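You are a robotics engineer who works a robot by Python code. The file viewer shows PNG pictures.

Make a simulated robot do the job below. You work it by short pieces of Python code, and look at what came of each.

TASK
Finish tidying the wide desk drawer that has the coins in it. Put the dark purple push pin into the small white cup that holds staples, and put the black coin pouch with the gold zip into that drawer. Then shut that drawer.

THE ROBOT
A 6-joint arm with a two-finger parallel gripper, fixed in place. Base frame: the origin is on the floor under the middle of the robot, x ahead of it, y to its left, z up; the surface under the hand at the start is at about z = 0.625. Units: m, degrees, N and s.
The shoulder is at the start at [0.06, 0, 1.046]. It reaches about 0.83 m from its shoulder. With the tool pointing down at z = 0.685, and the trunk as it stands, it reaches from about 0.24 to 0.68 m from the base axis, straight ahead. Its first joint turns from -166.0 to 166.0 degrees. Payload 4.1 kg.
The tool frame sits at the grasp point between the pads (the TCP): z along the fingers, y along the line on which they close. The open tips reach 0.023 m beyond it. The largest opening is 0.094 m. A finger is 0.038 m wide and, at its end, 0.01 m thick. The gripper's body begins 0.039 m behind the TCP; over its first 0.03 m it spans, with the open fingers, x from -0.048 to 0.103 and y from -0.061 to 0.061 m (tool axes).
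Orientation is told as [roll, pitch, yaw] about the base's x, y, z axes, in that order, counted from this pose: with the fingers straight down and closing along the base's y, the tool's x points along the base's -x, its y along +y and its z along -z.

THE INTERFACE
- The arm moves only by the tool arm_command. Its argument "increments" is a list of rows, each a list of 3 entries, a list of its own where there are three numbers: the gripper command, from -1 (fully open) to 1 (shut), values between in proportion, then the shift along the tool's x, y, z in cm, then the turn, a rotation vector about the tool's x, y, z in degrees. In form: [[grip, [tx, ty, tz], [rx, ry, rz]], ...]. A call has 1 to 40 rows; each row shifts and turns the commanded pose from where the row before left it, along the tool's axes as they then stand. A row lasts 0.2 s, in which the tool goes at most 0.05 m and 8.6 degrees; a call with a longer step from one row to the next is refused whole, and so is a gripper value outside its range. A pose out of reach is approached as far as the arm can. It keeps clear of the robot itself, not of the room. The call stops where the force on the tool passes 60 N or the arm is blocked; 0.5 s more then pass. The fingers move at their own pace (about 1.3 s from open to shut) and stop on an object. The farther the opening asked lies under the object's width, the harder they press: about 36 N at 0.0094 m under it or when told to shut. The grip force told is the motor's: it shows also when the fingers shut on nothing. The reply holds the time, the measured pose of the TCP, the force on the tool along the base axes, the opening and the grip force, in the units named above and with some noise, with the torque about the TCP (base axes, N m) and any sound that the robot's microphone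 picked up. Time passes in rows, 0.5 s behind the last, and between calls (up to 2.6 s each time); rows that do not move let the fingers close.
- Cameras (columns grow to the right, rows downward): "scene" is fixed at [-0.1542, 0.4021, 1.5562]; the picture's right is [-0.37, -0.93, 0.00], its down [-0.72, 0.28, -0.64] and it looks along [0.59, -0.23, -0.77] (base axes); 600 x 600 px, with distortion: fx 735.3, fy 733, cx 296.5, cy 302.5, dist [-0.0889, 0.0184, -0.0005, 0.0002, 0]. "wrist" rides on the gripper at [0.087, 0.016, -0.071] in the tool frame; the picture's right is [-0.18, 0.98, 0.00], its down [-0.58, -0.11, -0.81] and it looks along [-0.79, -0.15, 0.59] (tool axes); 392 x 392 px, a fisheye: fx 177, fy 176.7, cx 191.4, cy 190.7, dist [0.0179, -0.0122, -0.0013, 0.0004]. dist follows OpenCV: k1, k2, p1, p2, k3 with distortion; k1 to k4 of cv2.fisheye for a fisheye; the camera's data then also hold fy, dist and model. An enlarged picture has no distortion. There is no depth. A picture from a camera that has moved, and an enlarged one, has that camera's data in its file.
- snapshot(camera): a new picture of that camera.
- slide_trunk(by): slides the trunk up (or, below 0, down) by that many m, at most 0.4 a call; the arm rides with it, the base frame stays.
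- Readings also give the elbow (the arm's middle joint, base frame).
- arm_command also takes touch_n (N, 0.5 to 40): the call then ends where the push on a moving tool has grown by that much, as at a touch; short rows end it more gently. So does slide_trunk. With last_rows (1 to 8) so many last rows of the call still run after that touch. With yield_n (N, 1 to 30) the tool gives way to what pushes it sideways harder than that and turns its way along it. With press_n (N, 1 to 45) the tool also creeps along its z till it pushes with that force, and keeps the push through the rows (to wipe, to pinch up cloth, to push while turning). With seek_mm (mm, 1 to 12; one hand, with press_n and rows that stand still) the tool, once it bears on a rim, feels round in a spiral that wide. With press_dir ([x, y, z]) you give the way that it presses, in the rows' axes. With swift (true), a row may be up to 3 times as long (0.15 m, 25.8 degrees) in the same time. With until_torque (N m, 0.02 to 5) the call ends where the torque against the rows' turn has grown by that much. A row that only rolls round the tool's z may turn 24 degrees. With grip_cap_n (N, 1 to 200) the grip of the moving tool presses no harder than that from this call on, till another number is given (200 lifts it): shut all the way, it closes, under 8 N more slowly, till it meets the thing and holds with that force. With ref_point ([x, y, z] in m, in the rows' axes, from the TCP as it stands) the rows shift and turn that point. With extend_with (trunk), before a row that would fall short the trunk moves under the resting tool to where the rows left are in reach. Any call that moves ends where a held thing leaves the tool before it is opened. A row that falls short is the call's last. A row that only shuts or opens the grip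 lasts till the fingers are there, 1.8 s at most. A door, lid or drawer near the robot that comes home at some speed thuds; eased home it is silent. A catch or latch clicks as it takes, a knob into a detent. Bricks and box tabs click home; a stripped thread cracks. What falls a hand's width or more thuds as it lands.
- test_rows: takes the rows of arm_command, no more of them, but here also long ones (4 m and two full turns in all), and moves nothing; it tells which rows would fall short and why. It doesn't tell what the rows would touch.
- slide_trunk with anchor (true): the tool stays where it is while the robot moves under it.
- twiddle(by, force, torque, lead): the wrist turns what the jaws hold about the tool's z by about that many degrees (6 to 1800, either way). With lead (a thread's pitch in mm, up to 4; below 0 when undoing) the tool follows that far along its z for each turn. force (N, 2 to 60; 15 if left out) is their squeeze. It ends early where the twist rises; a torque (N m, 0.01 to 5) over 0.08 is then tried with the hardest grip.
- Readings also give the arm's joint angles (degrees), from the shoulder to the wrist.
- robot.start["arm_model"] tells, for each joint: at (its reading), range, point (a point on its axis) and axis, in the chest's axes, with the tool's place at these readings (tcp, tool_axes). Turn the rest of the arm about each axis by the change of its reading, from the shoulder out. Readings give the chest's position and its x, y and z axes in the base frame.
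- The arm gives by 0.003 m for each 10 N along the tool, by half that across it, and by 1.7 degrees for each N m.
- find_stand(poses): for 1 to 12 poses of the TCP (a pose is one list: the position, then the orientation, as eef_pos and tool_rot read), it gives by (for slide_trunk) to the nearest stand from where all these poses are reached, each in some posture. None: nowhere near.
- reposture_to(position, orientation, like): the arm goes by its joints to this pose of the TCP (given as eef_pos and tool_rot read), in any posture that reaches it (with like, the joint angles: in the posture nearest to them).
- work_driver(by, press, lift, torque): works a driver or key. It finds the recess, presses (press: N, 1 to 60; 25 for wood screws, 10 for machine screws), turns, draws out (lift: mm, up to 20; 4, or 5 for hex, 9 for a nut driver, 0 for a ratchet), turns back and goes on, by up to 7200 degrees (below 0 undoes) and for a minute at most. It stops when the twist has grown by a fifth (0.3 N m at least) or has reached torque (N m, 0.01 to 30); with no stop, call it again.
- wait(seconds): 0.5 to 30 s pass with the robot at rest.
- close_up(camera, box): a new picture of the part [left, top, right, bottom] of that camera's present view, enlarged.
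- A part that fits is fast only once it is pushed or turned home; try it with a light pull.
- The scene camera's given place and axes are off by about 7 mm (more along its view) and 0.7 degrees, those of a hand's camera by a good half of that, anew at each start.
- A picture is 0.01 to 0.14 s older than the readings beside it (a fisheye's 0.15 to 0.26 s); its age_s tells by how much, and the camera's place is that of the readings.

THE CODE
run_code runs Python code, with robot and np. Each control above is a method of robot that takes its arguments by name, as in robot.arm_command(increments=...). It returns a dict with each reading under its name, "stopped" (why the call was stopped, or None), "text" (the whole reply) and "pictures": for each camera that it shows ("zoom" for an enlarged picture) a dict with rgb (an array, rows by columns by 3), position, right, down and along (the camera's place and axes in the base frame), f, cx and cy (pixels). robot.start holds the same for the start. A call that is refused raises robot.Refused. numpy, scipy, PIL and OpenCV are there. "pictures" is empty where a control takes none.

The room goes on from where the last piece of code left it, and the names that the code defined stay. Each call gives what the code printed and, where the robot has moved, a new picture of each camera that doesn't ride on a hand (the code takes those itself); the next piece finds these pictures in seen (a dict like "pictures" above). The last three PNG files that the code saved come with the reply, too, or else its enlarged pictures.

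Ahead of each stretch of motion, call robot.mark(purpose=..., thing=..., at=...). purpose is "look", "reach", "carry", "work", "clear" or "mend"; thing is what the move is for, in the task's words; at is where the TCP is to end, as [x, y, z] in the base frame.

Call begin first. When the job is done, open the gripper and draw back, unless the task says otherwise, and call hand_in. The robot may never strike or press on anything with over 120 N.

Request:
begin()

```text
The code runs in /workdir/runs/start0.
time: 0.0
eef_pos: [0.3247, 0.2807, 1.0671]
tool_rot: [0.1, 0.1, 0.0]
ft_force: [-0.2, 0.2, 0.1]
ft_torque: [-0.02, -0.01, 0.01]
width: 0.094
grasp_force: 0.1
joint angles: [-46.6, 5.4, 0.0, 109.5, 0.0, 65.0, 46.6]
elbow: [0.1027, 0.0458, 1.3518]
trunk travel left (down, up): [-0.476, 0.114]
chest position: [-0.0008, -0.0004, 1.0457]
chest axes: [[1.0, -0.0002, 0.0], [0.0002, 1.0, -0.0001], [0.0, 0.0001, 1.0]]
at 0 s; pictures: scene
```

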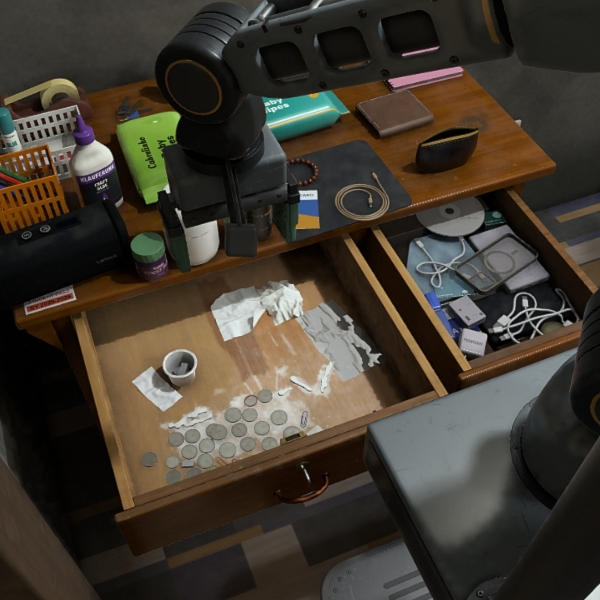

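```python
from PIL import Image
import cv2, json
print({k:(v if k!='pictures' else None) for k,v in robot.start.items()})
def save(p,name,scale=1):
    im=Image.fromarray(p['rgb'])
    if scale!=1: im=im.resize((int(im.width*scale),int(im.height*scale)),Image.LANCZOS)
    im.save(name)
w=robot.snapshot(camera='wrist')
print({k:v for k,v in w['pictures']['wrist'].items() if k!='rgb'})
save(w['pictures']['wrist'],'w0.png',2)
z=robot.close_up(camera='scene',box=[100,250,400,550]); save(z['pictures']['zoom'],'z1.png')
print({k:v for k,v in z['pictures']['zoom'].items() if k!='rgb'}, z['pictures']['zoom']['rgb'].shape)
z=robot.close_up(camera='scene',box=[300,50,560,310]); save(z['pictures']['zoom'],'z2.png')
```

```text
{'stopped': None, 'text': 'time: 0.0\neef_pos: [0.3247, 0.2807, 1.0671]\ntool_rot: [0.1, 0.1, 0.0]\nft_force: [-0.2, 0.2, 0.1]\nft_torque: [-0.02, -0.01, 0.01]\nwidth: 0.094\ngrasp_force: 0.1\njoint angles: [-46.6, 5.4, 0.0, 109.5, 0.0, 65.0, 46.6]\nelbow: [0.1027, 0.0458, 1.3518]\ntrunk travel left (down, up): [-0.476, 0.114]\nchest position: [-0.0008, -0.0004, 1.0457]\nchest axes: [[1.0, -0.0002, 0.0], [0.0002, 1.0, -0.0001], [0.0, 0.0001, 1.0]]', 'time': 0.0, 'eef_pos': [0.3247, 0.2807, 1.0671], 'tool_rot': [0.1, 0.1, 0.0], 'ft_force': [-0.2, 0.2, 0.1], 'ft_torque': [-0.02, -0.01, 0.01], 'width': 0.094, 'grasp_force': 0.1, 'joint angles': [-46.6, 5.4, 0.0, 109.5, 0.0, 65.0, 46.6], 'elbow': [0.1027, 0.0458, 1.3518], 'trunk travel left (down, up)': [-0.476, 0.114], 'chest position': [-0.0008, -0.0004, 1.0457], 'chest axes': [[1.0, -0.0002, 0.0], [0.0002, 1.0, -0.0001], [0.0, 0.0001, 1.0]], 'pictures': None, 'arm_model': {'at': [-46.59, 5.44, 0.0, 109.54, -0.01, 65.02, 46.6], 'range': [[-164.0, 164.0], [-84.0, 118.0], [0.0, 0.0], [2.0, 147.0], [-164.0, 164.0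], [-115.0, 115.0], [-172.0, 172.0]], 'point': [[0.06, -0.0001, -0.1608], [0.06, -0.0001, 0.0001], [0.0661, 0.0063, 0.0933], [0.1051, 0.0475, 0.3074], [0.1828, 0.1296, 0.2947], [0.3255, 0.2805, 0.1981], [0.3255, 0.2805, 0.1281]], 'axis': [[0.0, 0.0001, -1.0], [-0.7265, 0.6872, 0.0001], [0.0, 0.0, 0.0], [-0.7265, 0.6872, 0.0001], [0.6229, 0.6586, -0.4221], [-0.7266, 0.6871, -0.0001], [0.0002, 0.0, -1.0]], 'slides': [False, False, False, False, False, False, False], 'tcp': [0.3255, 0.2805, 0.0211], 'tool_axes': [[-1.0, 0.0, -0.0002], [0.0, 1.0, 0.0], [0.0002, 0.0, -1.0]]}}
{'position': array([0.241 , 0.2976, 1.1381]), 'right': array([ 1.846e-01,  9.829e-01, -2.000e-04]), 'down': array([ 0.5808, -0.1089,  0.8066]), 'along': array([ 0.7928, -0.1489, -0.591 ]), 'f': 177.0, 'cx': 191.4, 'cy': 190.7, 'fy': 176.7, 'dist': array([ 0.0179, -0.0122, -0.0013,  0.0004]), 'model': 'fisheye', 'age_s': 0.18}
{'position': array([-0.1542,  0.4021,  1.5562]), 'right': array([-0.367 , -0.9302,  0.    ]), 'down': array([-0.7185,  0.2835, -0.6352]), 'along': array([ 0.5908, -0.2331, -0.7724]), 'f': 1443.5, 'cx': 393.3, 'cy': 103.9, 'age_s': 0.046} (600, 600, 3)
at 0 s; pictures: w0.png, z1.png, z2.png
```

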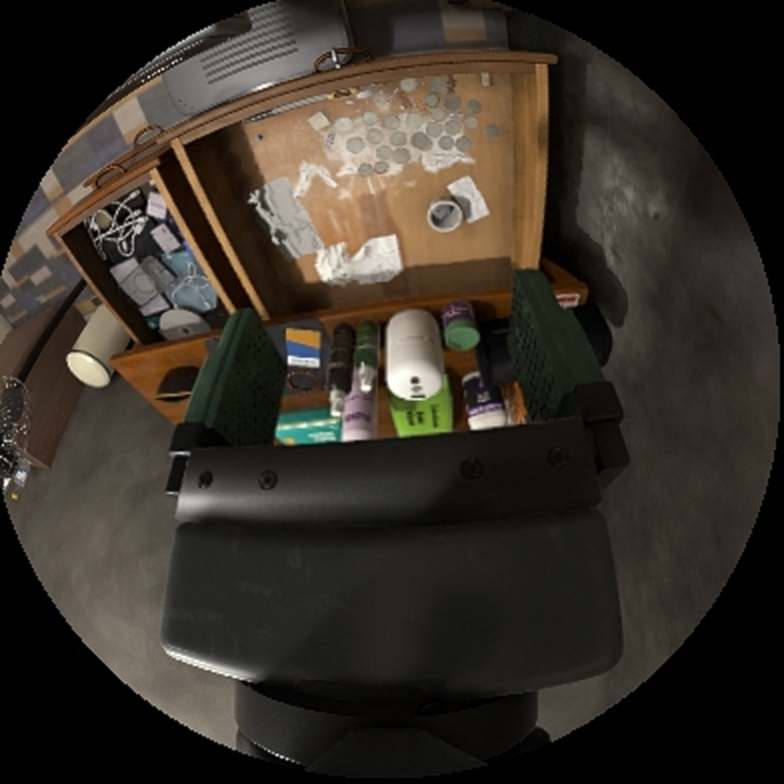

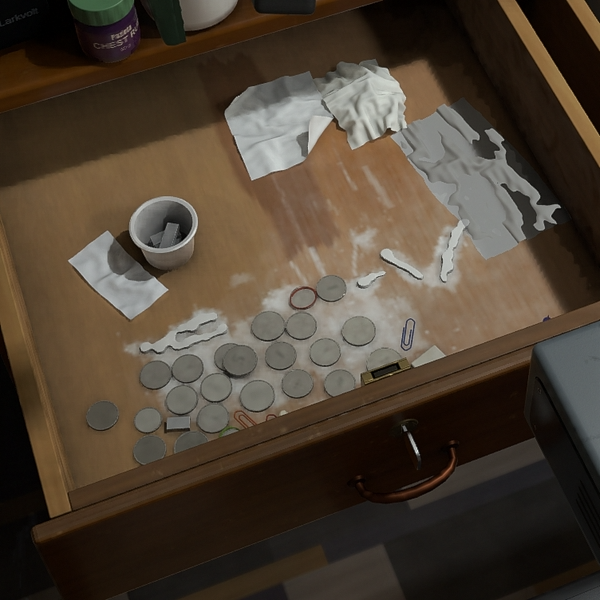

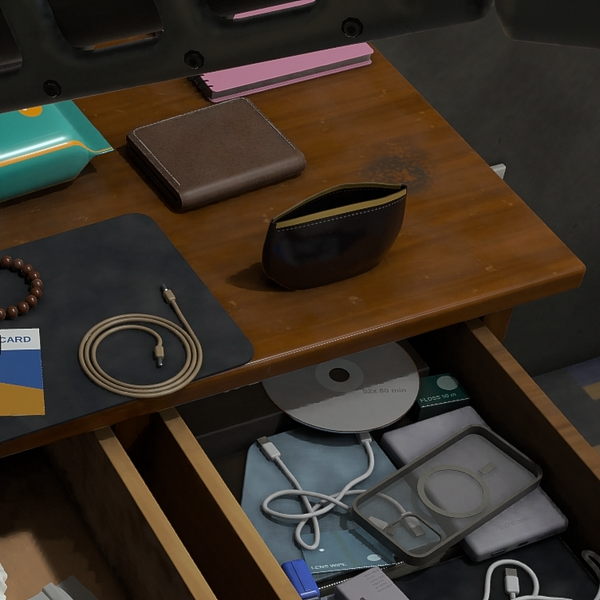

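```python
Z={}
def zoom(cam,box,name):
    z=robot.close_up(camera=cam,box=box); p=z['pictures']['zoom']; save(p,name+'.png'); Z[name]=p; return p
W0=w['pictures']['wrist']
S0=robot.start['pictures']['scene']
zoom('wrist',[100,20,280,200],'wa')
zoom('wrist',[105,40,165,100],'wb')
zoom('scene',[330,360,430,460],'sa')
```

```text
at 0 s; pictures: wa.png, wb.png, sa.png
```

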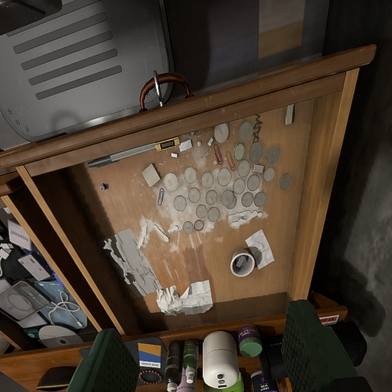

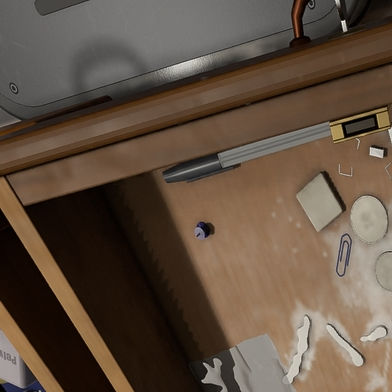

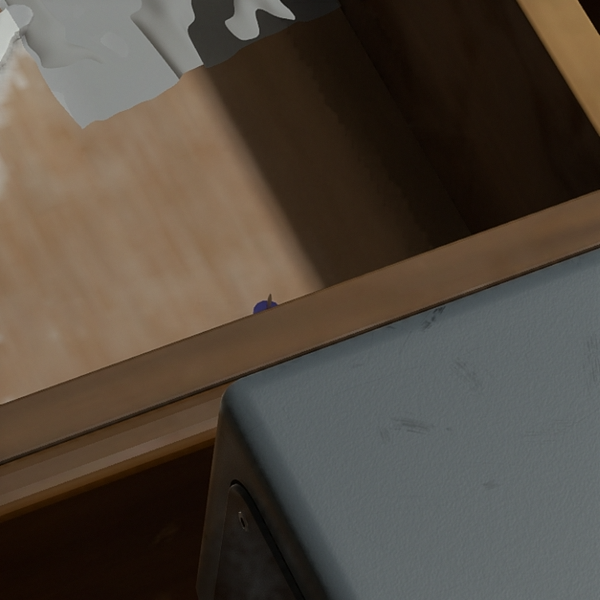

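```python
zoom('wrist',[120,58,140,78],'wc')
zoom('wrist',[160,25,260,125],'wd')
zoom('scene',[400,100,500,200],'sb')
for k in ['wa','wb','wc','wd']: print(k,{a:b for a,b in Z[k].items() if a!='rgb'})
```

```text
wa {'position': array([0.241 , 0.2976, 1.1381]), 'right': array([ 1.846e-01,  9.829e-01, -2.000e-04]), 'down': array([ 0.5808, -0.1089,  0.8066]), 'along': array([ 0.7928, -0.1489, -0.591 ]), 'f': 220.1, 'cx': 200.0, 'cy': 376.7, 'age_s': 0.18}
wb {'position': array([0.241 , 0.2976, 1.1381]), 'right': array([ 1.846e-01,  9.829e-01, -2.000e-04]), 'down': array([ 0.5808, -0.1089,  0.8066]), 'along': array([ 0.7928, -0.1489, -0.591 ]), 'f': 543.1, 'cx': 440.4, 'cy': 699.0, 'age_s': 0.18}
wc {'position': array([0.241 , 0.2976, 1.1381]), 'right': array([ 1.846e-01,  9.829e-01, -2.000e-04]), 'down': array([ 0.5808, -0.1089,  0.8066]), 'along': array([ 0.7928, -0.1489, -0.591 ]), 'f': 1462.3, 'cx': 840.6, 'cy': 1481.6, 'age_s': 0.18}
wd {'position': array([0.241 , 0.2976, 1.1381]), 'right': array([ 1.846e-01,  9.829e-01, -2.000e-04]), 'down': array([ 0.5808, -0.1089,  0.8066]), 'along': array([ 0.7928, -0.1489, -0.591 ]), 'f': 362.7, 'cx': 132.6, 'cy': 533.5, 'age_s': 0.18}
at 0 s; pictures: wc.png, wd.png, sb.png
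```

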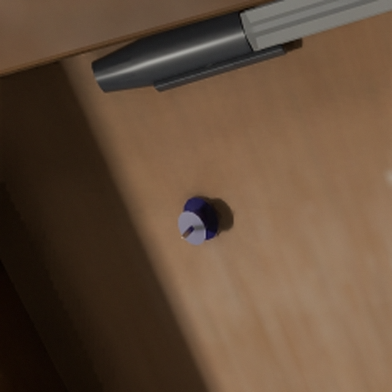

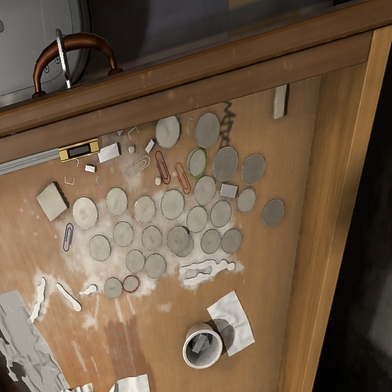

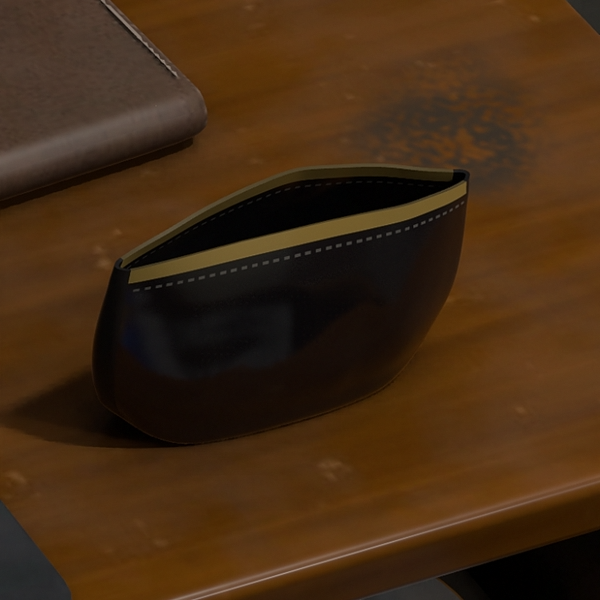

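```python
zoom('scene',[100,250,400,550],'z1'); zoom('scene',[300,50,560,310],'z2')
def ray(p,uv):
    u,v=uv
    f=p['f']; fy=p.get('fy',f)
    K=np.array([[f,0,p['cx']],[0,fy,p['cy']],[0,0,1.]])
    pt=np.array([[[u,v]]],float)
    if 'dist' in p and p.get('model')=='fisheye':
        x,y=cv2.fisheye.undistortPoints(pt,K,np.array(p['dist'],float))[0,0]
    elif 'dist' in p:
        x,y=cv2.undistortPoints(pt,K,np.array(p['dist'],float))[0,0]
    else:
        x,y=(u-p['cx'])/f,(v-p['cy'])/fy
    d=x*np.array(p['right'])+y*np.array(p['down'])+np.array(p['along'])
    return np.array(p['position']),d/np.linalg.norm(d)
def tri(*obs):
    A=np.zeros((3,3));b=np.zeros(3);R=[]
    for p,uv in obs:
        o,d=ray(p,uv);M=np.eye(3)-np.outer(d,d);A+=M;b+=M@o;R.append((o,M))
    X=np.linalg.solve(A,b)
    return X.round(4),[round(float(np.linalg.norm(M@(X-o))),4) for o,M in R]
def onz(p,uv,z):
    o,d=ray(p,uv); return (o+d*(z-o[2])/d[2]).round(4)
def proj(p,X):
    X=np.array(X,float)-p['position']
    c=np.array([X@p['right'],X@p['down'],X@p['along']])
    f=p['f']; fy=p.get('fy',f)
    K=np.array([[f,0,p['cx']],[0,fy,p['cy']],[0,0,1.]])
    if 'dist' in p and p.get('model')=='fisheye':
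        return cv2.fisheye.projectPoints(c.reshape(1,1,3),np.zeros(3),np.zeros(3),K,np.array(p['dist'],float))[0].ravel()
    if 'dist' in p:
        return cv2.projectPoints(c.reshape(1,1,3),np.zeros(3),np.zeros(3),K,np.array(p['dist'],float))[0].ravel()
    return np.array([f*c[0]/c[2]+p['cx'],fy*c[1]/c[2]+p['cy']])
print('needle',tri((Z['sa'],(270,295)),(Z['wc'],(183,237))))
print('cup rim',tri((Z['z1'],(163.5,224)),(Z['wd'],(202,348))))
print('coin',tri((Z['z1'],(102,415)),(Z['wd'],(273,211))))
print('coin2',tri((Z['z1'],(358,331)),(Z['wd'],(99,247))))
print('ring',tri((Z['z1'],(303,297)),(Z['wd'],(131,284))))
print('clip',tri((Z['z1'],(408,334)),(Z['wb'],(344,255))))
print('front left corner top',tri((Z['z1'],(33,530)),(Z['wa'],(376,45))))
zoom('scene',[60,270,260,470],'sc')
zoom('scene',[250,420,370,540],'sd')
zoom('wrist',[20,100,140,220],'we')
```

```text
needle (array([0.3302, 0.089 , 0.6143]), [0.004, 0.004])
cup rim (array([0.4881, 0.3389, 0.6632]), [0.005, 0.005])
coin (array([0.3744, 0.4225, 0.6216]), [0.0057, 0.0057])
coin2 (array([0.3779, 0.2259, 0.6041]), [0.0048, 0.0048])
ring (array([0.4208, 0.2559, 0.6072]), [0.0058, 0.0058])
clip (array([0.3634, 0.1913, 0.5996]), [0.0053, 0.0053])
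front left corner top (array([0.2537, 0.476 , 0.7288]), [0.0034, 0.0034])
at 0 s; pictures: sc.png, sd.png, we.png
```

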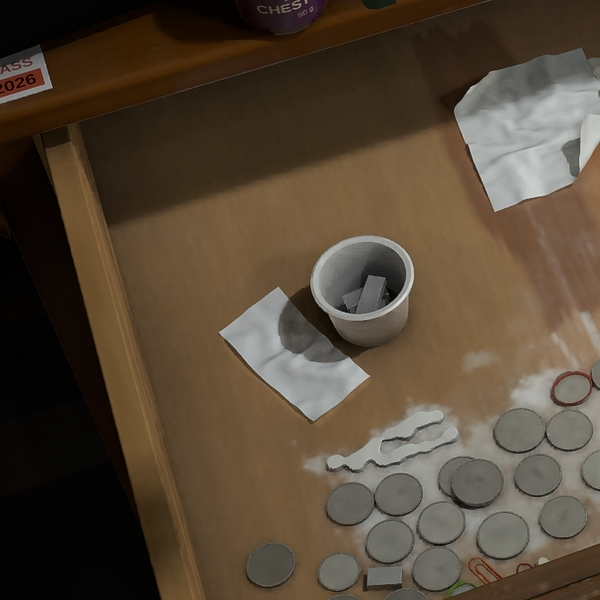

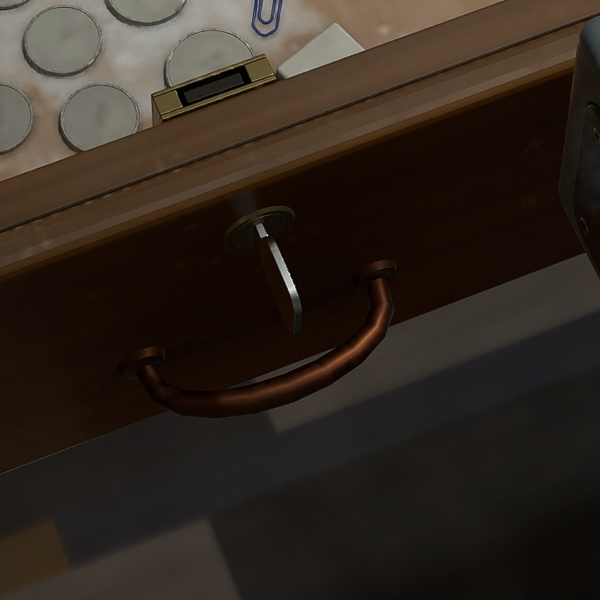

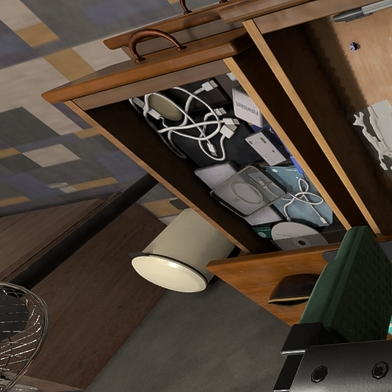

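```python
def projN(p,X):
    X=np.array(X,float).reshape(-1,3)-p['position']
    c=np.stack([X@p['right'],X@p['down'],X@p['along']],1)
    f=p['f']; fy=p.get('fy',f)
    K=np.array([[f,0,p['cx']],[0,fy,p['cy']],[0,0,1.]])
    if 'dist' in p and p.get('model')=='fisheye':
        return cv2.fisheye.projectPoints(c.reshape(-1,1,3),np.zeros(3),np.zeros(3),K,np.array(p['dist'],float))[0].reshape(-1,2)
    if 'dist' in p:
        x=c[:,0]/c[:,2];y=c[:,1]/c[:,2];r2=x*x+y*y;k1,k2,p1,p2,k3=p['dist']
        s=1+k1*r2+k2*r2**2+k3*r2**3
        return np.stack([f*(x*s+2*p1*x*y+p2*(r2+2*x*x))+p['cx'],fy*(y*s+p1*(r2+2*y*y)+2*p2*x*y)+p['cy']],1)
    return np.stack([f*c[:,0]/c[:,2]+p['cx'],fy*c[:,1]/c[:,2]+p['cy']],1)
def ortho(p,z,xr,yr,res=0.001,grid=0.05):
    xs=np.arange(xr[1],xr[0],-res); ys=np.arange(yr[1],yr[0],-res)
    X,Y=np.meshgrid(xs,ys,indexing='ij')
    uv=projN(p,np.stack([X,Y,np.full_like(X,z)],-1)).reshape(len(xs),len(ys),2).astype(np.float32)
    im=cv2.remap(p['rgb'],uv[...,0],uv[...,1],cv2.INTER_CUBIC)
    if grid:
        im=im.copy(); ov=im.copy()
        for x in np.arange(np.ceil(xr[0]/grid)*grid,xr[1],grid):
            r=int(round((xr[1]-x)/res)); cv2.line(ov,(0,r),(im.shape[1],r),(0,255,255),1); cv2.putText(im,f'{x:.2f}',(0,r-2),0,0.4,(255,255,0))
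        for y in np.arange(np.ceil(yr[0]/grid)*grid,yr[1],grid):
            c=int(round((yr[1]-y)/res)); cv2.line(ov,(c,0),(c,im.shape[0]),(0,255,255),1); cv2.putText(im,f'{y:.2f}',(c+2,12),0,0.4,(255,255,0))
        im=cv2.addWeighted(im,0.75,ov,0.25,0)
    return im
zoom('scene',[60,190,460,590],'sfull')
a=ortho(Z['sfull'],0.625,(0.2,0.7),(-0.05,0.55),0.0007); b=ortho(Z['wa'],0.625,(0.2,0.7),(-0.05,0.55),0.0007)
Image.fromarray(a).save('oa.png');Image.fromarray(b).save('ob.png')
zoom('scene',[140,110,320,290],'sg')
```

```text
at 0 s; pictures: oa.png, ob.png, sg.png
```

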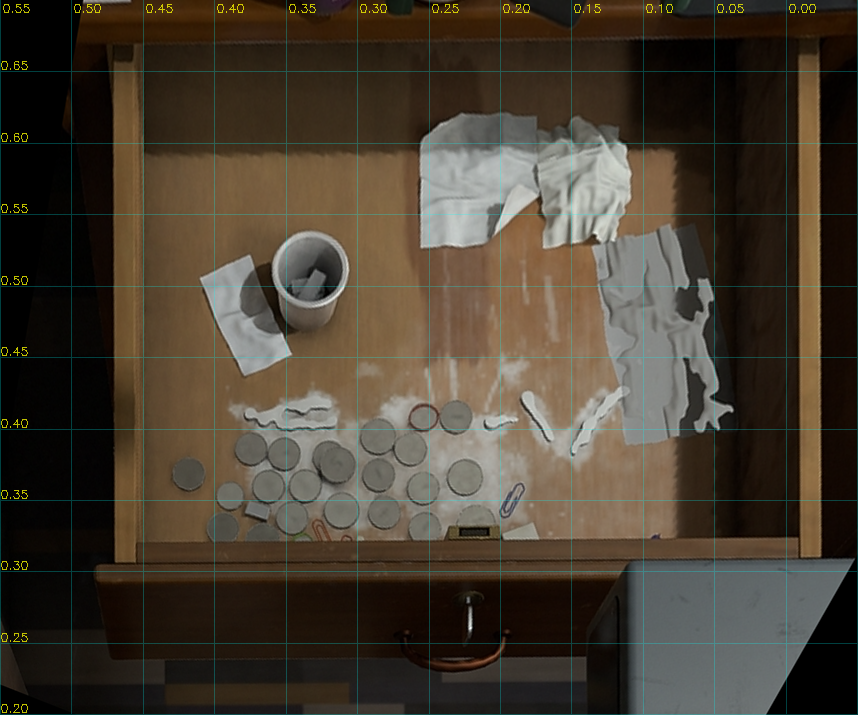

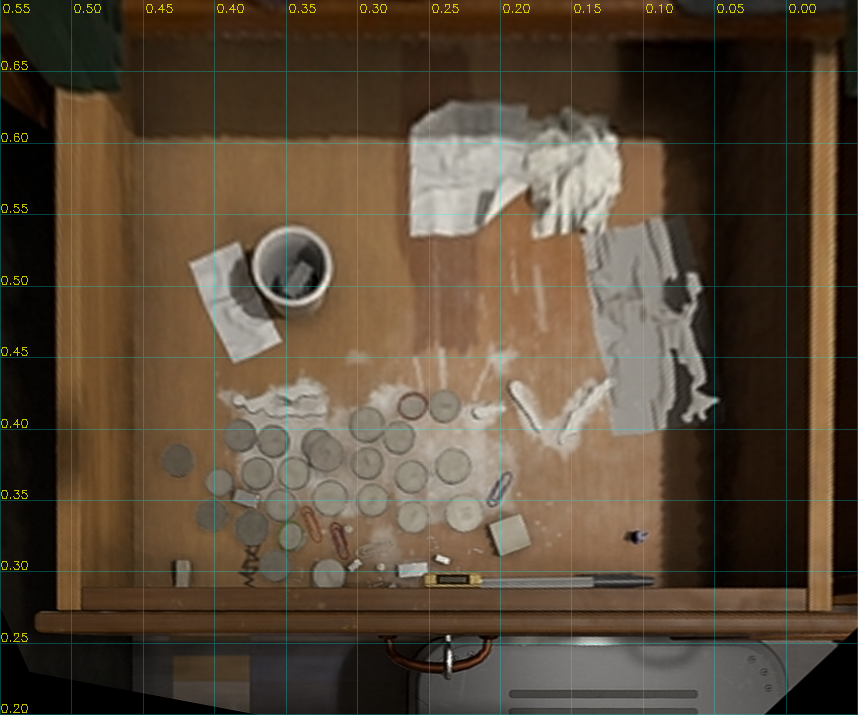

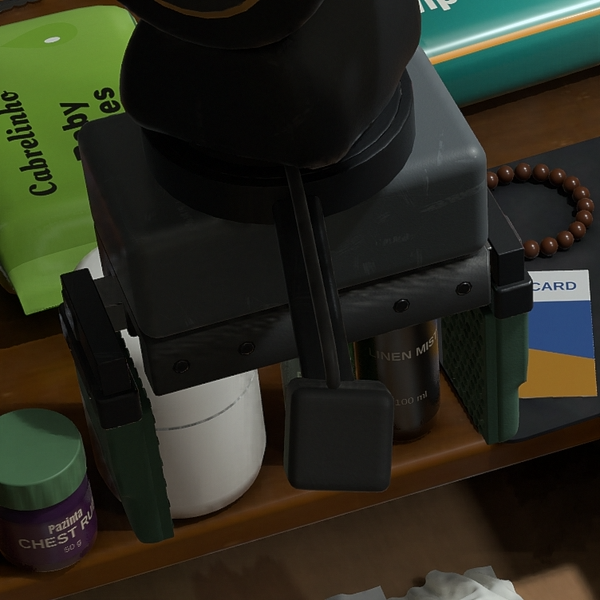

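```python
from scipy.spatial.transform import Rotation as Rot
R0=np.array([[-1,0,0],[0,1,0],[0,0,-1.]])
def Rof(rpy): return Rot.from_euler('xyz',rpy,degrees=True).as_matrix()@R0
def rpyof(R): return Rot.from_matrix(R@R0.T).as_euler('xyz',degrees=True)
def bright(name,g=0.55,scale=2):
    im=(255*(Z[name]['rgb']/255.)**g).astype(np.uint8)
    im=cv2.resize(im,None,fx=scale,fy=scale,interpolation=cv2.INTER_CUBIC)
    Image.fromarray(im).save(name+'.png'); return im
zoom('wrist',[70,140,190,260],'fl'); bright('fl')
zoom('wrist',[210,120,330,240],'fr'); bright('fr')
P0=np.array(robot.start['eef_pos']);Rs=Rof(robot.start['tool_rot'])
im=bright('sg',0.55,1.5)
def box(im,p,P,R,lo,hi,s,col):
    import itertools
    C=np.array(list(itertools.product(*zip(lo,hi))))
    uv=(projN(p,P+C@R.T)+0.5)*s-0.5
    for i in range(8):
        for j in range(i):
            if bin(i^j).count('1')==1: cv2.line(im,tuple(uv[i].round().astype(int)),tuple(uv[j].round().astype(int)),col,1)
box(im,Z['sg'],P0,Rs,(-0.019,0.047,-0.039),(0.019,0.057,0.023),1.5,(255,0,0))
box(im,Z['sg'],P0,Rs,(-0.019,-0.057,-0.039),(0.019,-0.047,0.023),1.5,(255,0,0))
box(im,Z['sg'],P0,Rs,(-0.048,-0.061,-0.069),(0.048,0.061,-0.039),1.5,(255,255,0))
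Image.fromarray(im).save('sg.png')
```

```text
at 0 s; pictures: fl.png, fr.png, sg.png
```

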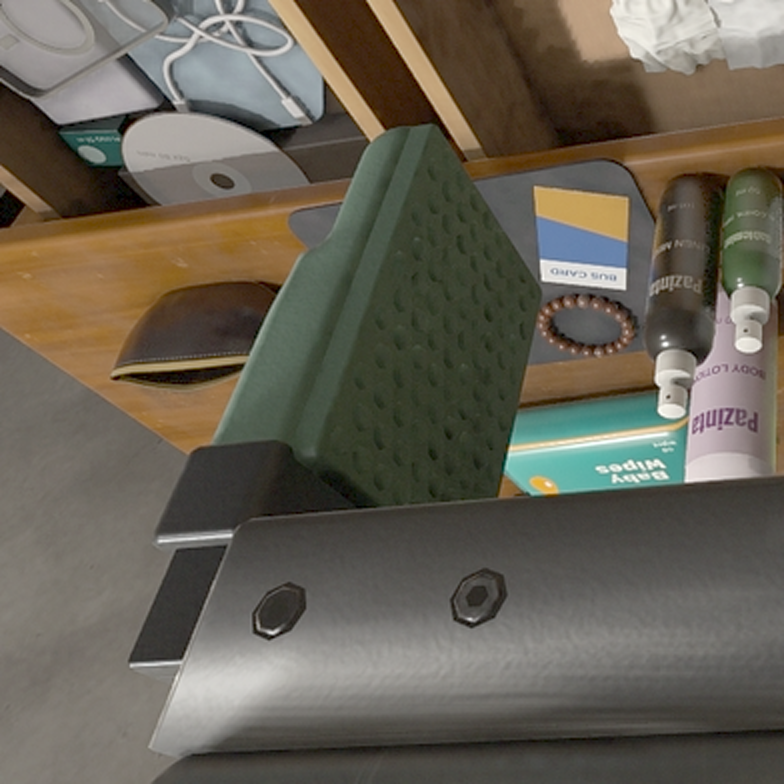

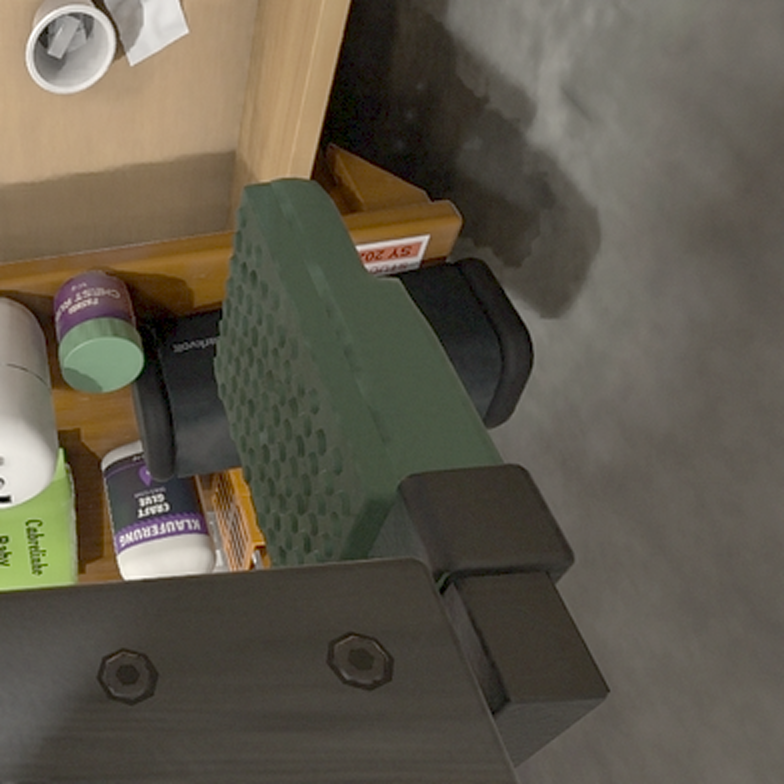

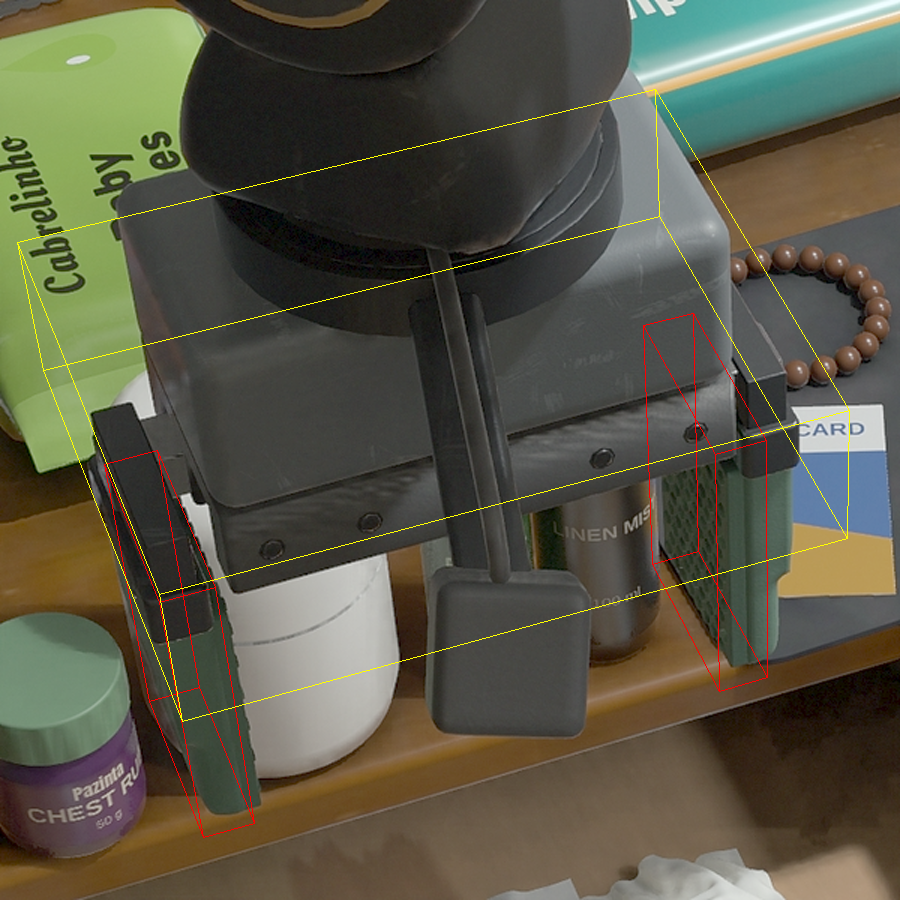

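```python
from scipy.optimize import least_squares
for k in ['wa','wb','wc','wd','we','fl','fr']: Z[k]['cam']='wrist'; Z[k]['P']=P0; Z[k]['R']=Rs
def us(uv,s): return ((uv[0]+0.5)/s-0.5,(uv[1]+0.5)/s-0.5)
def corr(p,c):
    q=dict(p)
    if p.get('cam')=='wrist':
        dR=Rot.from_rotvec(p['R']@c[9:12]).as_matrix(); q['position']=p['position']+p['R']@c[6:9]
    else:
        dR=Rot.from_rotvec(c[3:6]).as_matrix(); q['position']=p['position']+c[:3]
    for k in ['right','down','along']: q[k]=dR@p[k]
    return q
def o2p(name,uv,z=0.625): return (name,tuple(projN(Z[name],[0.7-uv[1]*0.0007,0.55-uv[0]*0.0007,z])[0]))
floorpts=[[('z1',(102,415)),('wd',(273,211))],[('z1',(358,331)),('wd',(99,247))],[('z1',(303,297)),('wd',(131,284))],[('z1',(408,334)),('wb',(344,255))],
 [o2p('sfull',(421,247)),o2p('wa',(410,236))],[o2p('sfull',(200,278)),o2p('wa',(189,264))],[o2p('sfull',(625,444)),o2p('wa',(613,435))],[o2p('sfull',(733,410)),o2p('wa',(719,400))],[o2p('sfull',(244,375)),o2p('wa',(234,363))]]
freepts=[[('sa',(270,295)),('wc',(183,237))],[('sc',(362,278)),('wd',(202,348))],
 [('sb',(467,172)),('fl',us((112,377),2))],
 [('z2',(339,375)),('fl',us((219,181),2))],
 [('z2',(45,414)),('fl',us((534,186),2))],
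 [('z2',(39,328)),('fl',us((542,285),2))],
 [o2p('sfull',(474,532)),o2p('wa',(453,580))],
 [o2p('sfull',(820,557)),o2p('wa',(831,611))],
 [o2p('sfull',(115,563)),o2p('wa',(57,610))]]
screws=[((272,550),('fr',(361,660)),1,0),((370,521),('fr',(128,676)),1,1),((602,458),('fl',(478,598)),-1,1),((696,432),('fl',(279,611)),-1,0)]
def solve(verbose=True):
    pts=floorpts+freepts
    X0=np.concatenate([tri(*[(Z[n],uv) for n,uv in o])[0] for o in pts])
    x0=np.concatenate([np.zeros(12),[0.04,0.038,0.02,-0.048,0.626,0.018,0.022],X0])
    def res(x):
        c=x[:12]; xs,y1,y2,zs,zf,fx,fz=x[12:19]; X=x[19:].reshape(-1,3)
        C={}
        def cam(n):
            if n not in C: C[n]=corr(Z[n],c)
            return C[n]
        r=[c[:3]/0.005,c[3:6]/0.008,c[6:9]/0.0028,c[9:12]/0.0045,[(zf-0.626)/0.003,(fx-0.018)/0.001,(fz-0.0225)/0.001]]
        for i,o in enumerate(pts):
            for n,uv in o: r.append((projN(cam(n),X[i])[0]-uv)/max(1.0,Z[n]['f']/900))
            if i<len(floorpts): r.append([(X[i,2]-zf)/0.0008])
        for suv,(wn,wuv),sg,k in screws:
            Q=P0+Rs@np.array([xs,sg*(y1,y2)[k],zs])
            r.append((projN(cam('sg'),Q)[0]-us(suv,1.5))/1.5); r.append((projN(cam(wn),Q)[0]-us(wuv,2))/1.0)
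        for n,uv,s,q in [('fl',(432,124),2,(fx,-0.047,fz)),('fl',(541,290),2,(-fx,-0.047,fz)),('fr',(246,186),2,(fx,0.047,fz)),('fr',(215,365),2,(-fx,0.047,fz)),('sg',(260,806),1.5,(fx,0.047,fz)),('sg',(731,666),1.5,(fx,-0.047,fz))]:
            r.append((projN(cam(n),P0+Rs@np.array(q))[0]-us(uv,s))/3)
        return np.concatenate(r)
    s=least_squares(res,x0,loss='soft_l1',x_scale=0.001)
    if verbose:
        np.set_printoptions(suppress=True,precision=4,linewidth=150)
        print('cost',s.cost,'n',len(s.fun),'max',np.abs(s.fun).max()); print(s.x[:12]); print(s.x[12:19]); print(s.x[19:].reshape(-1,3))
    return s
sol=solve(); CAL=sol.x[:12]; print(sol.fun.round(1))
```

```text
cost 7.086627925275223 n 124 max 2.2080668175682177
[-0.0008 -0.0003 -0.0052  0.0089 -0.0041 -0.0033  0.0062 -0.0007 -0.0012  0.0013  0.0049  0.0014]
[ 0.0246  0.0392  0.0215 -0.0464  0.6264  0.0179  0.0225]
[[ 0.3686  0.4244  0.6265]
 [ 0.3644  0.2321  0.6264]
 [ 0.4074  0.2606  0.6264]
 [ 0.3489  0.1998  0.6264]
 [ 0.5257  0.2616  0.6264]
 [ 0.5057  0.4156  0.6264]
 [ 0.3868  0.1205  0.6265]
 [ 0.4104  0.0457  0.6264]
 [ 0.4374  0.385   0.6264]
 [ 0.3158  0.1025  0.6426]
 [ 0.4851  0.3412  0.6611]
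 [ 0.6329 -0.22    0.8209]
 [ 0.5898 -0.1628  0.6971]
 [ 0.5708  0.0832  0.7663]
 [ 0.644   0.0577  0.775 ]
 [ 0.2755  0.2443  0.7247]
 [ 0.2576  0.031   0.726 ]
 [ 0.2587  0.468   0.7236]]
[-0.2 -0.1 -1.   1.1 -0.5 -0.4  2.2 -0.2 -0.4  0.3  1.1  0.3  0.1 -0.1  0.  -0.1  0.2 -0.1  0.1  0.1  0.3 -0.   0.3  0.   0.  -0.4 -0.  -0.4 -0.1
 -0.  -0.6 -0.2 -0.3 -0.1 -0.1  0.1  0.1  0.1  0.2  0.   0.  -0.   0.  -0.  -0.   0.3  0.2  0.5  0.2  0.1 -0.  -0.1  0.  -0.2 -0.   0.2  0.1  0.3
  0.3  0.  -0.   0.  -0.   0.   0.2  0.1  0.2  0.1  0.2  0.6  0.2  0.6 -0.  -0.1 -0.  -0.1 -0.  -0.1 -0.  -0.1 -0.6 -1.  -0.4 -1.1  0.1 -0.   0.2
 -0.  -0.   0.  -0.   0.  -0.3 -0.1 -0.3 -0.2 -0.  -0.4  0.1  0.2 -0.2  0.5 -0.  -0.   0.1  0.1  0.1 -0.1 -0.1  0.2 -0.   0.  -0.1  0.  -0.3 -0.3
 -0.2 -0.3  0.1  0.4  1.  -0.7 -0.1  0.2]
at 0 s; pictures: none, as the robot has not moved
```

```python
def C(n): return corr(Z[n],CAL)
a=ortho(C('wa'),0.724,(0.15,0.7),(-0.05,0.55),0.0007); Image.fromarray(a).save('oa.png')
b=ortho(C('z2'),0.765,(0.5,0.85),(-0.4,0.1),0.0006); Image.fromarray(b).save('ob.png')
Z['S0']=S0
for z in (0.86,0.885,0.9): print('box',z,onz(C('S0'),(368,425),z),onz(C('S0'),(577,349),z),onz(C('S0'),(455,598),z))
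print('pin base',onz(C('wc'),(198,210),0.626),'top disc',onz(C('wc'),(192,228),0.637), onz(C('sa'),(266,311),0.637))
for z in (0.815,0.82,0.825): print('pouch top',onz(C('sb'),(120,262),z),onz(C('sb'),(465,172),z),onz(C('sb'),(310,222),z),onz(C('sb'),(295,168),z))
print('pouch base',[onz(C('sb'),uv,0.765) for uv in [(150,437),(185,444),(280,427),(380,393)]])
zoom('wrist',[125,63,135,73],'wpin'); bright('wpin',0.7)
```

```text
box 0.86 [0.1884 0.1897 0.86  ] [ 0.1869 -0.0792  0.86  ] [-0.0094  0.1932  0.86  ]
box 0.885 [0.176  0.1973 0.885 ] [ 0.1746 -0.0618  0.885 ] [-0.0147  0.2008  0.885 ]
box 0.9 [0.1686 0.202  0.9   ] [ 0.1671 -0.0514  0.9   ] [-0.0179  0.2053  0.9   ]
pin base [0.3141 0.1031 0.626 ] top disc [0.3155 0.1037 0.637 ] [0.315  0.1035 0.637 ]
pouch top [ 0.642 -0.119  0.815] [ 0.6406 -0.2249  0.815 ] [ 0.6376 -0.1747  0.815 ] [ 0.66   -0.1827  0.815 ]
pouch top [ 0.6366 -0.1155  0.82  ] [ 0.6352 -0.2207  0.82  ] [ 0.6322 -0.1708  0.82  ] [ 0.6545 -0.1787  0.82  ]
pouch top [ 0.6312 -0.1119  0.825 ] [ 0.6298 -0.2164  0.825 ] [ 0.6268 -0.1669  0.825 ] [ 0.6489 -0.1747  0.825 ]
pouch base [array([ 0.625 , -0.1261,  0.765 ]), array([ 0.6187, -0.1337,  0.765 ]), array([ 0.6151, -0.1614,  0.765 ]), array([ 0.6172, -0.1942,  0.765 ])]
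at 0 s; pictures: oa.png, ob.png, wpin.png
```

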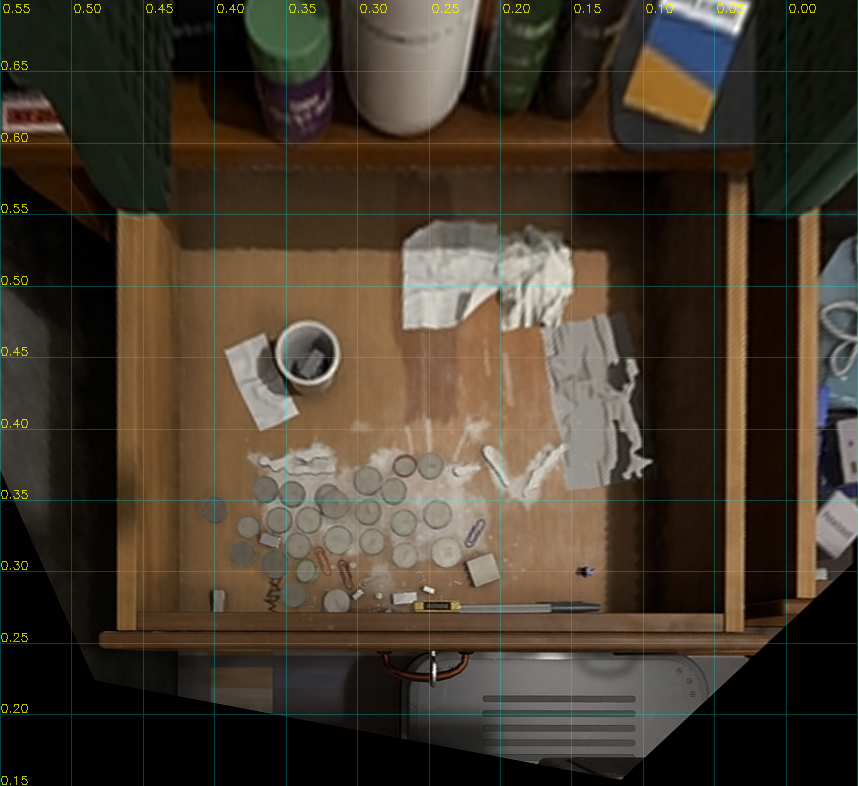

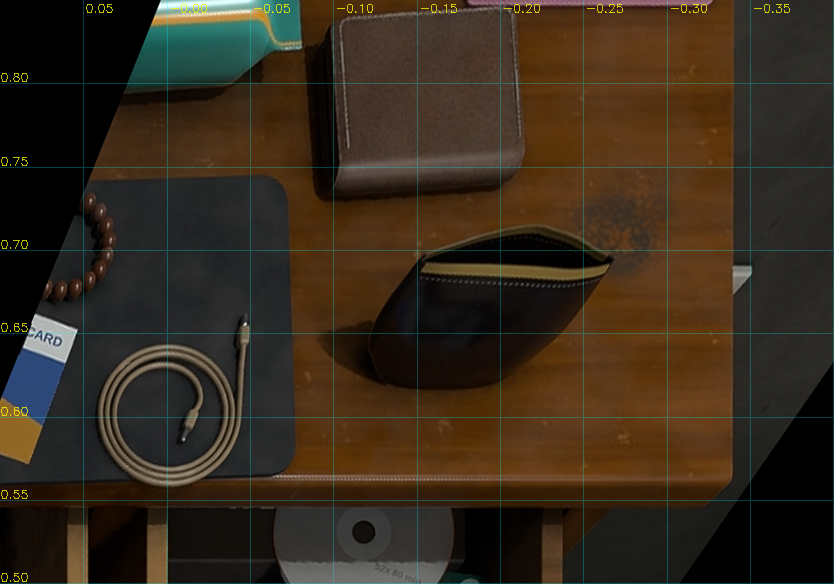

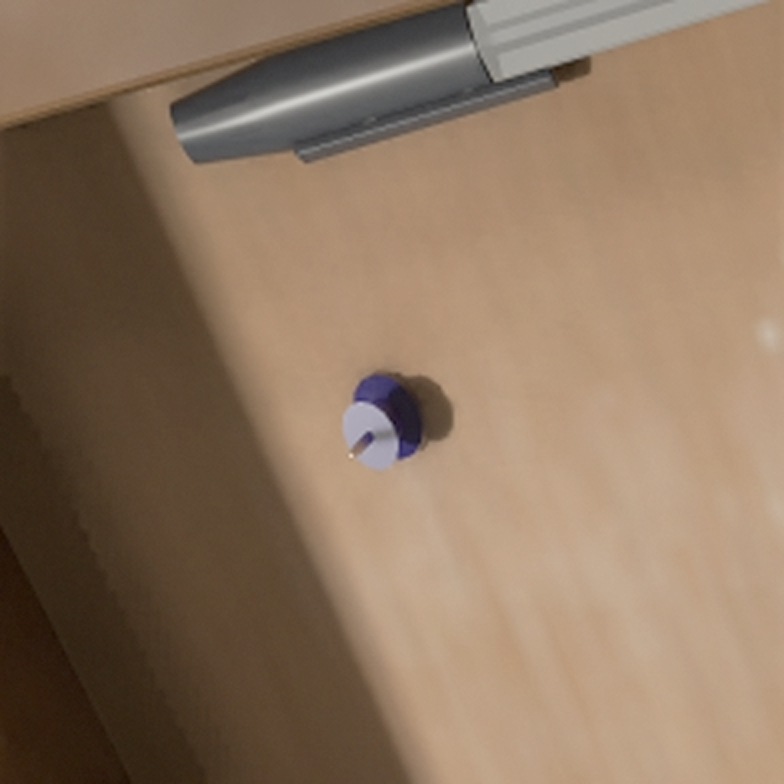

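```python
from scipy.spatial.transform import Slerp
def on_tool_plane(n,uv,ax,val):
    p=C(n);o,d=ray(p,uv);o=p['R'].T@(o-p['P']);d=p['R'].T@d
    return o+d*(val-o[ax])/d[ax]
print(on_tool_plane('fr',us((425,562),2),0,0.0246),on_tool_plane('fl',us((240,519),2),0,0.0246),on_tool_plane('fl',us((150,747),2),0,0.0246))
def G(w): return float(np.clip(1-2*w/0.094,-1,1))
def ori(yaw,tilt_y=0,tilt_x=0): return Rot.from_euler('x',tilt_x,degrees=True).as_matrix()@Rot.from_euler('y',tilt_y,degrees=True).as_matrix()@Rot.from_euler('z',yaw,degrees=True).as_matrix()@R0
def bez(pts,s):
    pts=[np.array(p,float) for p in pts]
    while len(pts)>1: pts=[a*(1-s)+b*s for a,b in zip(pts[:-1],pts[1:])]
    return pts[0]
def sst(s,a=0,b=1):
    t=np.clip((s-a)/(b-a),0,1); return t*t*(3-2*t)
def plan(fn,vmax=0.04,wmax=8.0,ramp=3):
    # fn(s)->(P,R,g); rows eased in and out
    S=np.linspace(0,1,401); Q=[fn(s) for s in S]
    c=[0]
    for a,b in zip(Q[:-1],Q[1:]):
        c.append(c[-1]+max(np.linalg.norm(b[0]-a[0])/vmax,np.degrees(Rot.from_matrix(a[1].T@b[1]).magnitude())/wmax,1e-9))
    c=np.array(c); n=1
    while True:
        wts=np.array([min(1,(i+1)/(ramp+1),(n-i)/(ramp+1)) for i in range(n)])
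        if wts.sum()>=c[-1]: break
        n+=1
    ss=np.interp(np.concatenate([[0],np.cumsum(wts)])/wts.sum()*c[-1],c,S)
    Q=[fn(s) for s in ss]; rows=[]
    for a,b in zip(Q[:-1],Q[1:]):
        rows.append([float(b[2]),(100*a[1].T@(b[0]-a[0])).tolist(),Rot.from_matrix(a[1].T@b[1]).as_rotvec(degrees=True).tolist()])
    return rows,Q
PRE=np.array([0.328,0.1035,0.765])
rows,Q=plan(lambda s:(bez([P0,[0.335,0.12,0.97],PRE],s),ori(180*s,5*s),G(0.094+(0.030-0.094)*sst(s,0.1,0.7))),ramp=2,wmax=8.4)
print(len(rows)); print(robot.test_rows(increments=rows)['text'])
print(robot.find_stand(poses=[[0.327,0.1035,0.65,*rpyof(ori(180,5))],[0.49,0.34,0.69,*rpyof(ori(135))],[0.635,-0.167,0.81,*rpyof(ori(90))],[0.635,-0.167,0.9,*rpyof(ori(90))],[0.48,0.22,0.67,*rpyof(ori(90))]]))
```

```text
[ 0.0246  0.0465 -0.0384] [ 0.0246 -0.0464 -0.0376] [ 0.0246 -0.0465 -0.0566]
24
every row is in reach
{'stopped': None, 'text': 'by: 0.0', 'by': 0.0, 'pictures': {}}
at 0 s; pictures: scene
```

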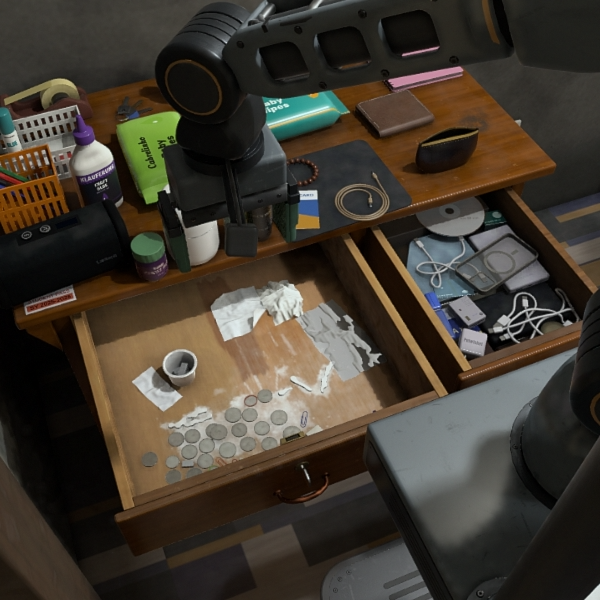

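```python
robot.mark(purpose='reach',thing='dark purple push pin',at=[0.326,0.1035,0.651])
r=robot.arm_command(increments=rows); print(r['text'])
CP,CR=Q[-1][0],Q[-1][1]
def wz(box,name,g=0.75,scale=2):
    z=robot.close_up(camera='wrist',box=[int(b) for b in box]); p=z['pictures']['zoom']; p['cam']='wrist'
    p['P']=np.array(z.get('eef_pos',r['eef_pos'])); p['R']=Rof(z.get('tool_rot',r['tool_rot'])); Z[name]=p; bright(name,g,scale); return z
def ws(name,g=0.75):
    z=robot.snapshot(camera='wrist'); p=z['pictures']['wrist']; p['cam']='wrist'
    p['P']=np.array(z.get('eef_pos',r['eef_pos'])); p['R']=Rof(z.get('tool_rot',r['tool_rot'])); Z[name]=p; bright(name,g,2); return z
z=ws('w1'); print(z['text'])
PIN=np.array([0.3148,0.1033,0.632])
u,v=projN(C('w1'),PIN)[0]; print(u,v)
wz([u-15,v-15,u+15,v+15],'w1p');
```

```text
time: 5.3
eef_pos: [0.3279, 0.1036, 0.7652]
tool_rot: [-0.1, -5.0, -179.8]
ft_force: [-0.7, -0.6, -1.3]
ft_torque: [-0.04, -0.02, -0.04]
width: 0.0294
grasp_force: 0.1
joint angles: [-19.9, 37.9, 0.0, 134.2, 8.2, 12.6, -168.4]
elbow: [0.2682, 0.0787, 1.2704]
joints allow a turn about the tool's z of: [340.0, 0.0]
trunk travel left (down, up): [-0.476, 0.114]
chest position: [-0.0008, -0.0004, 1.0457]
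chest axes: [[1.0, 0.0, 0.0], [0.0, 1.0, 0.0], [0.0, 0.0, 1.0]]
taken
194.29322621359157 103.1765785904914
at 5 s; pictures: scene, w1.png, w1p.png
```

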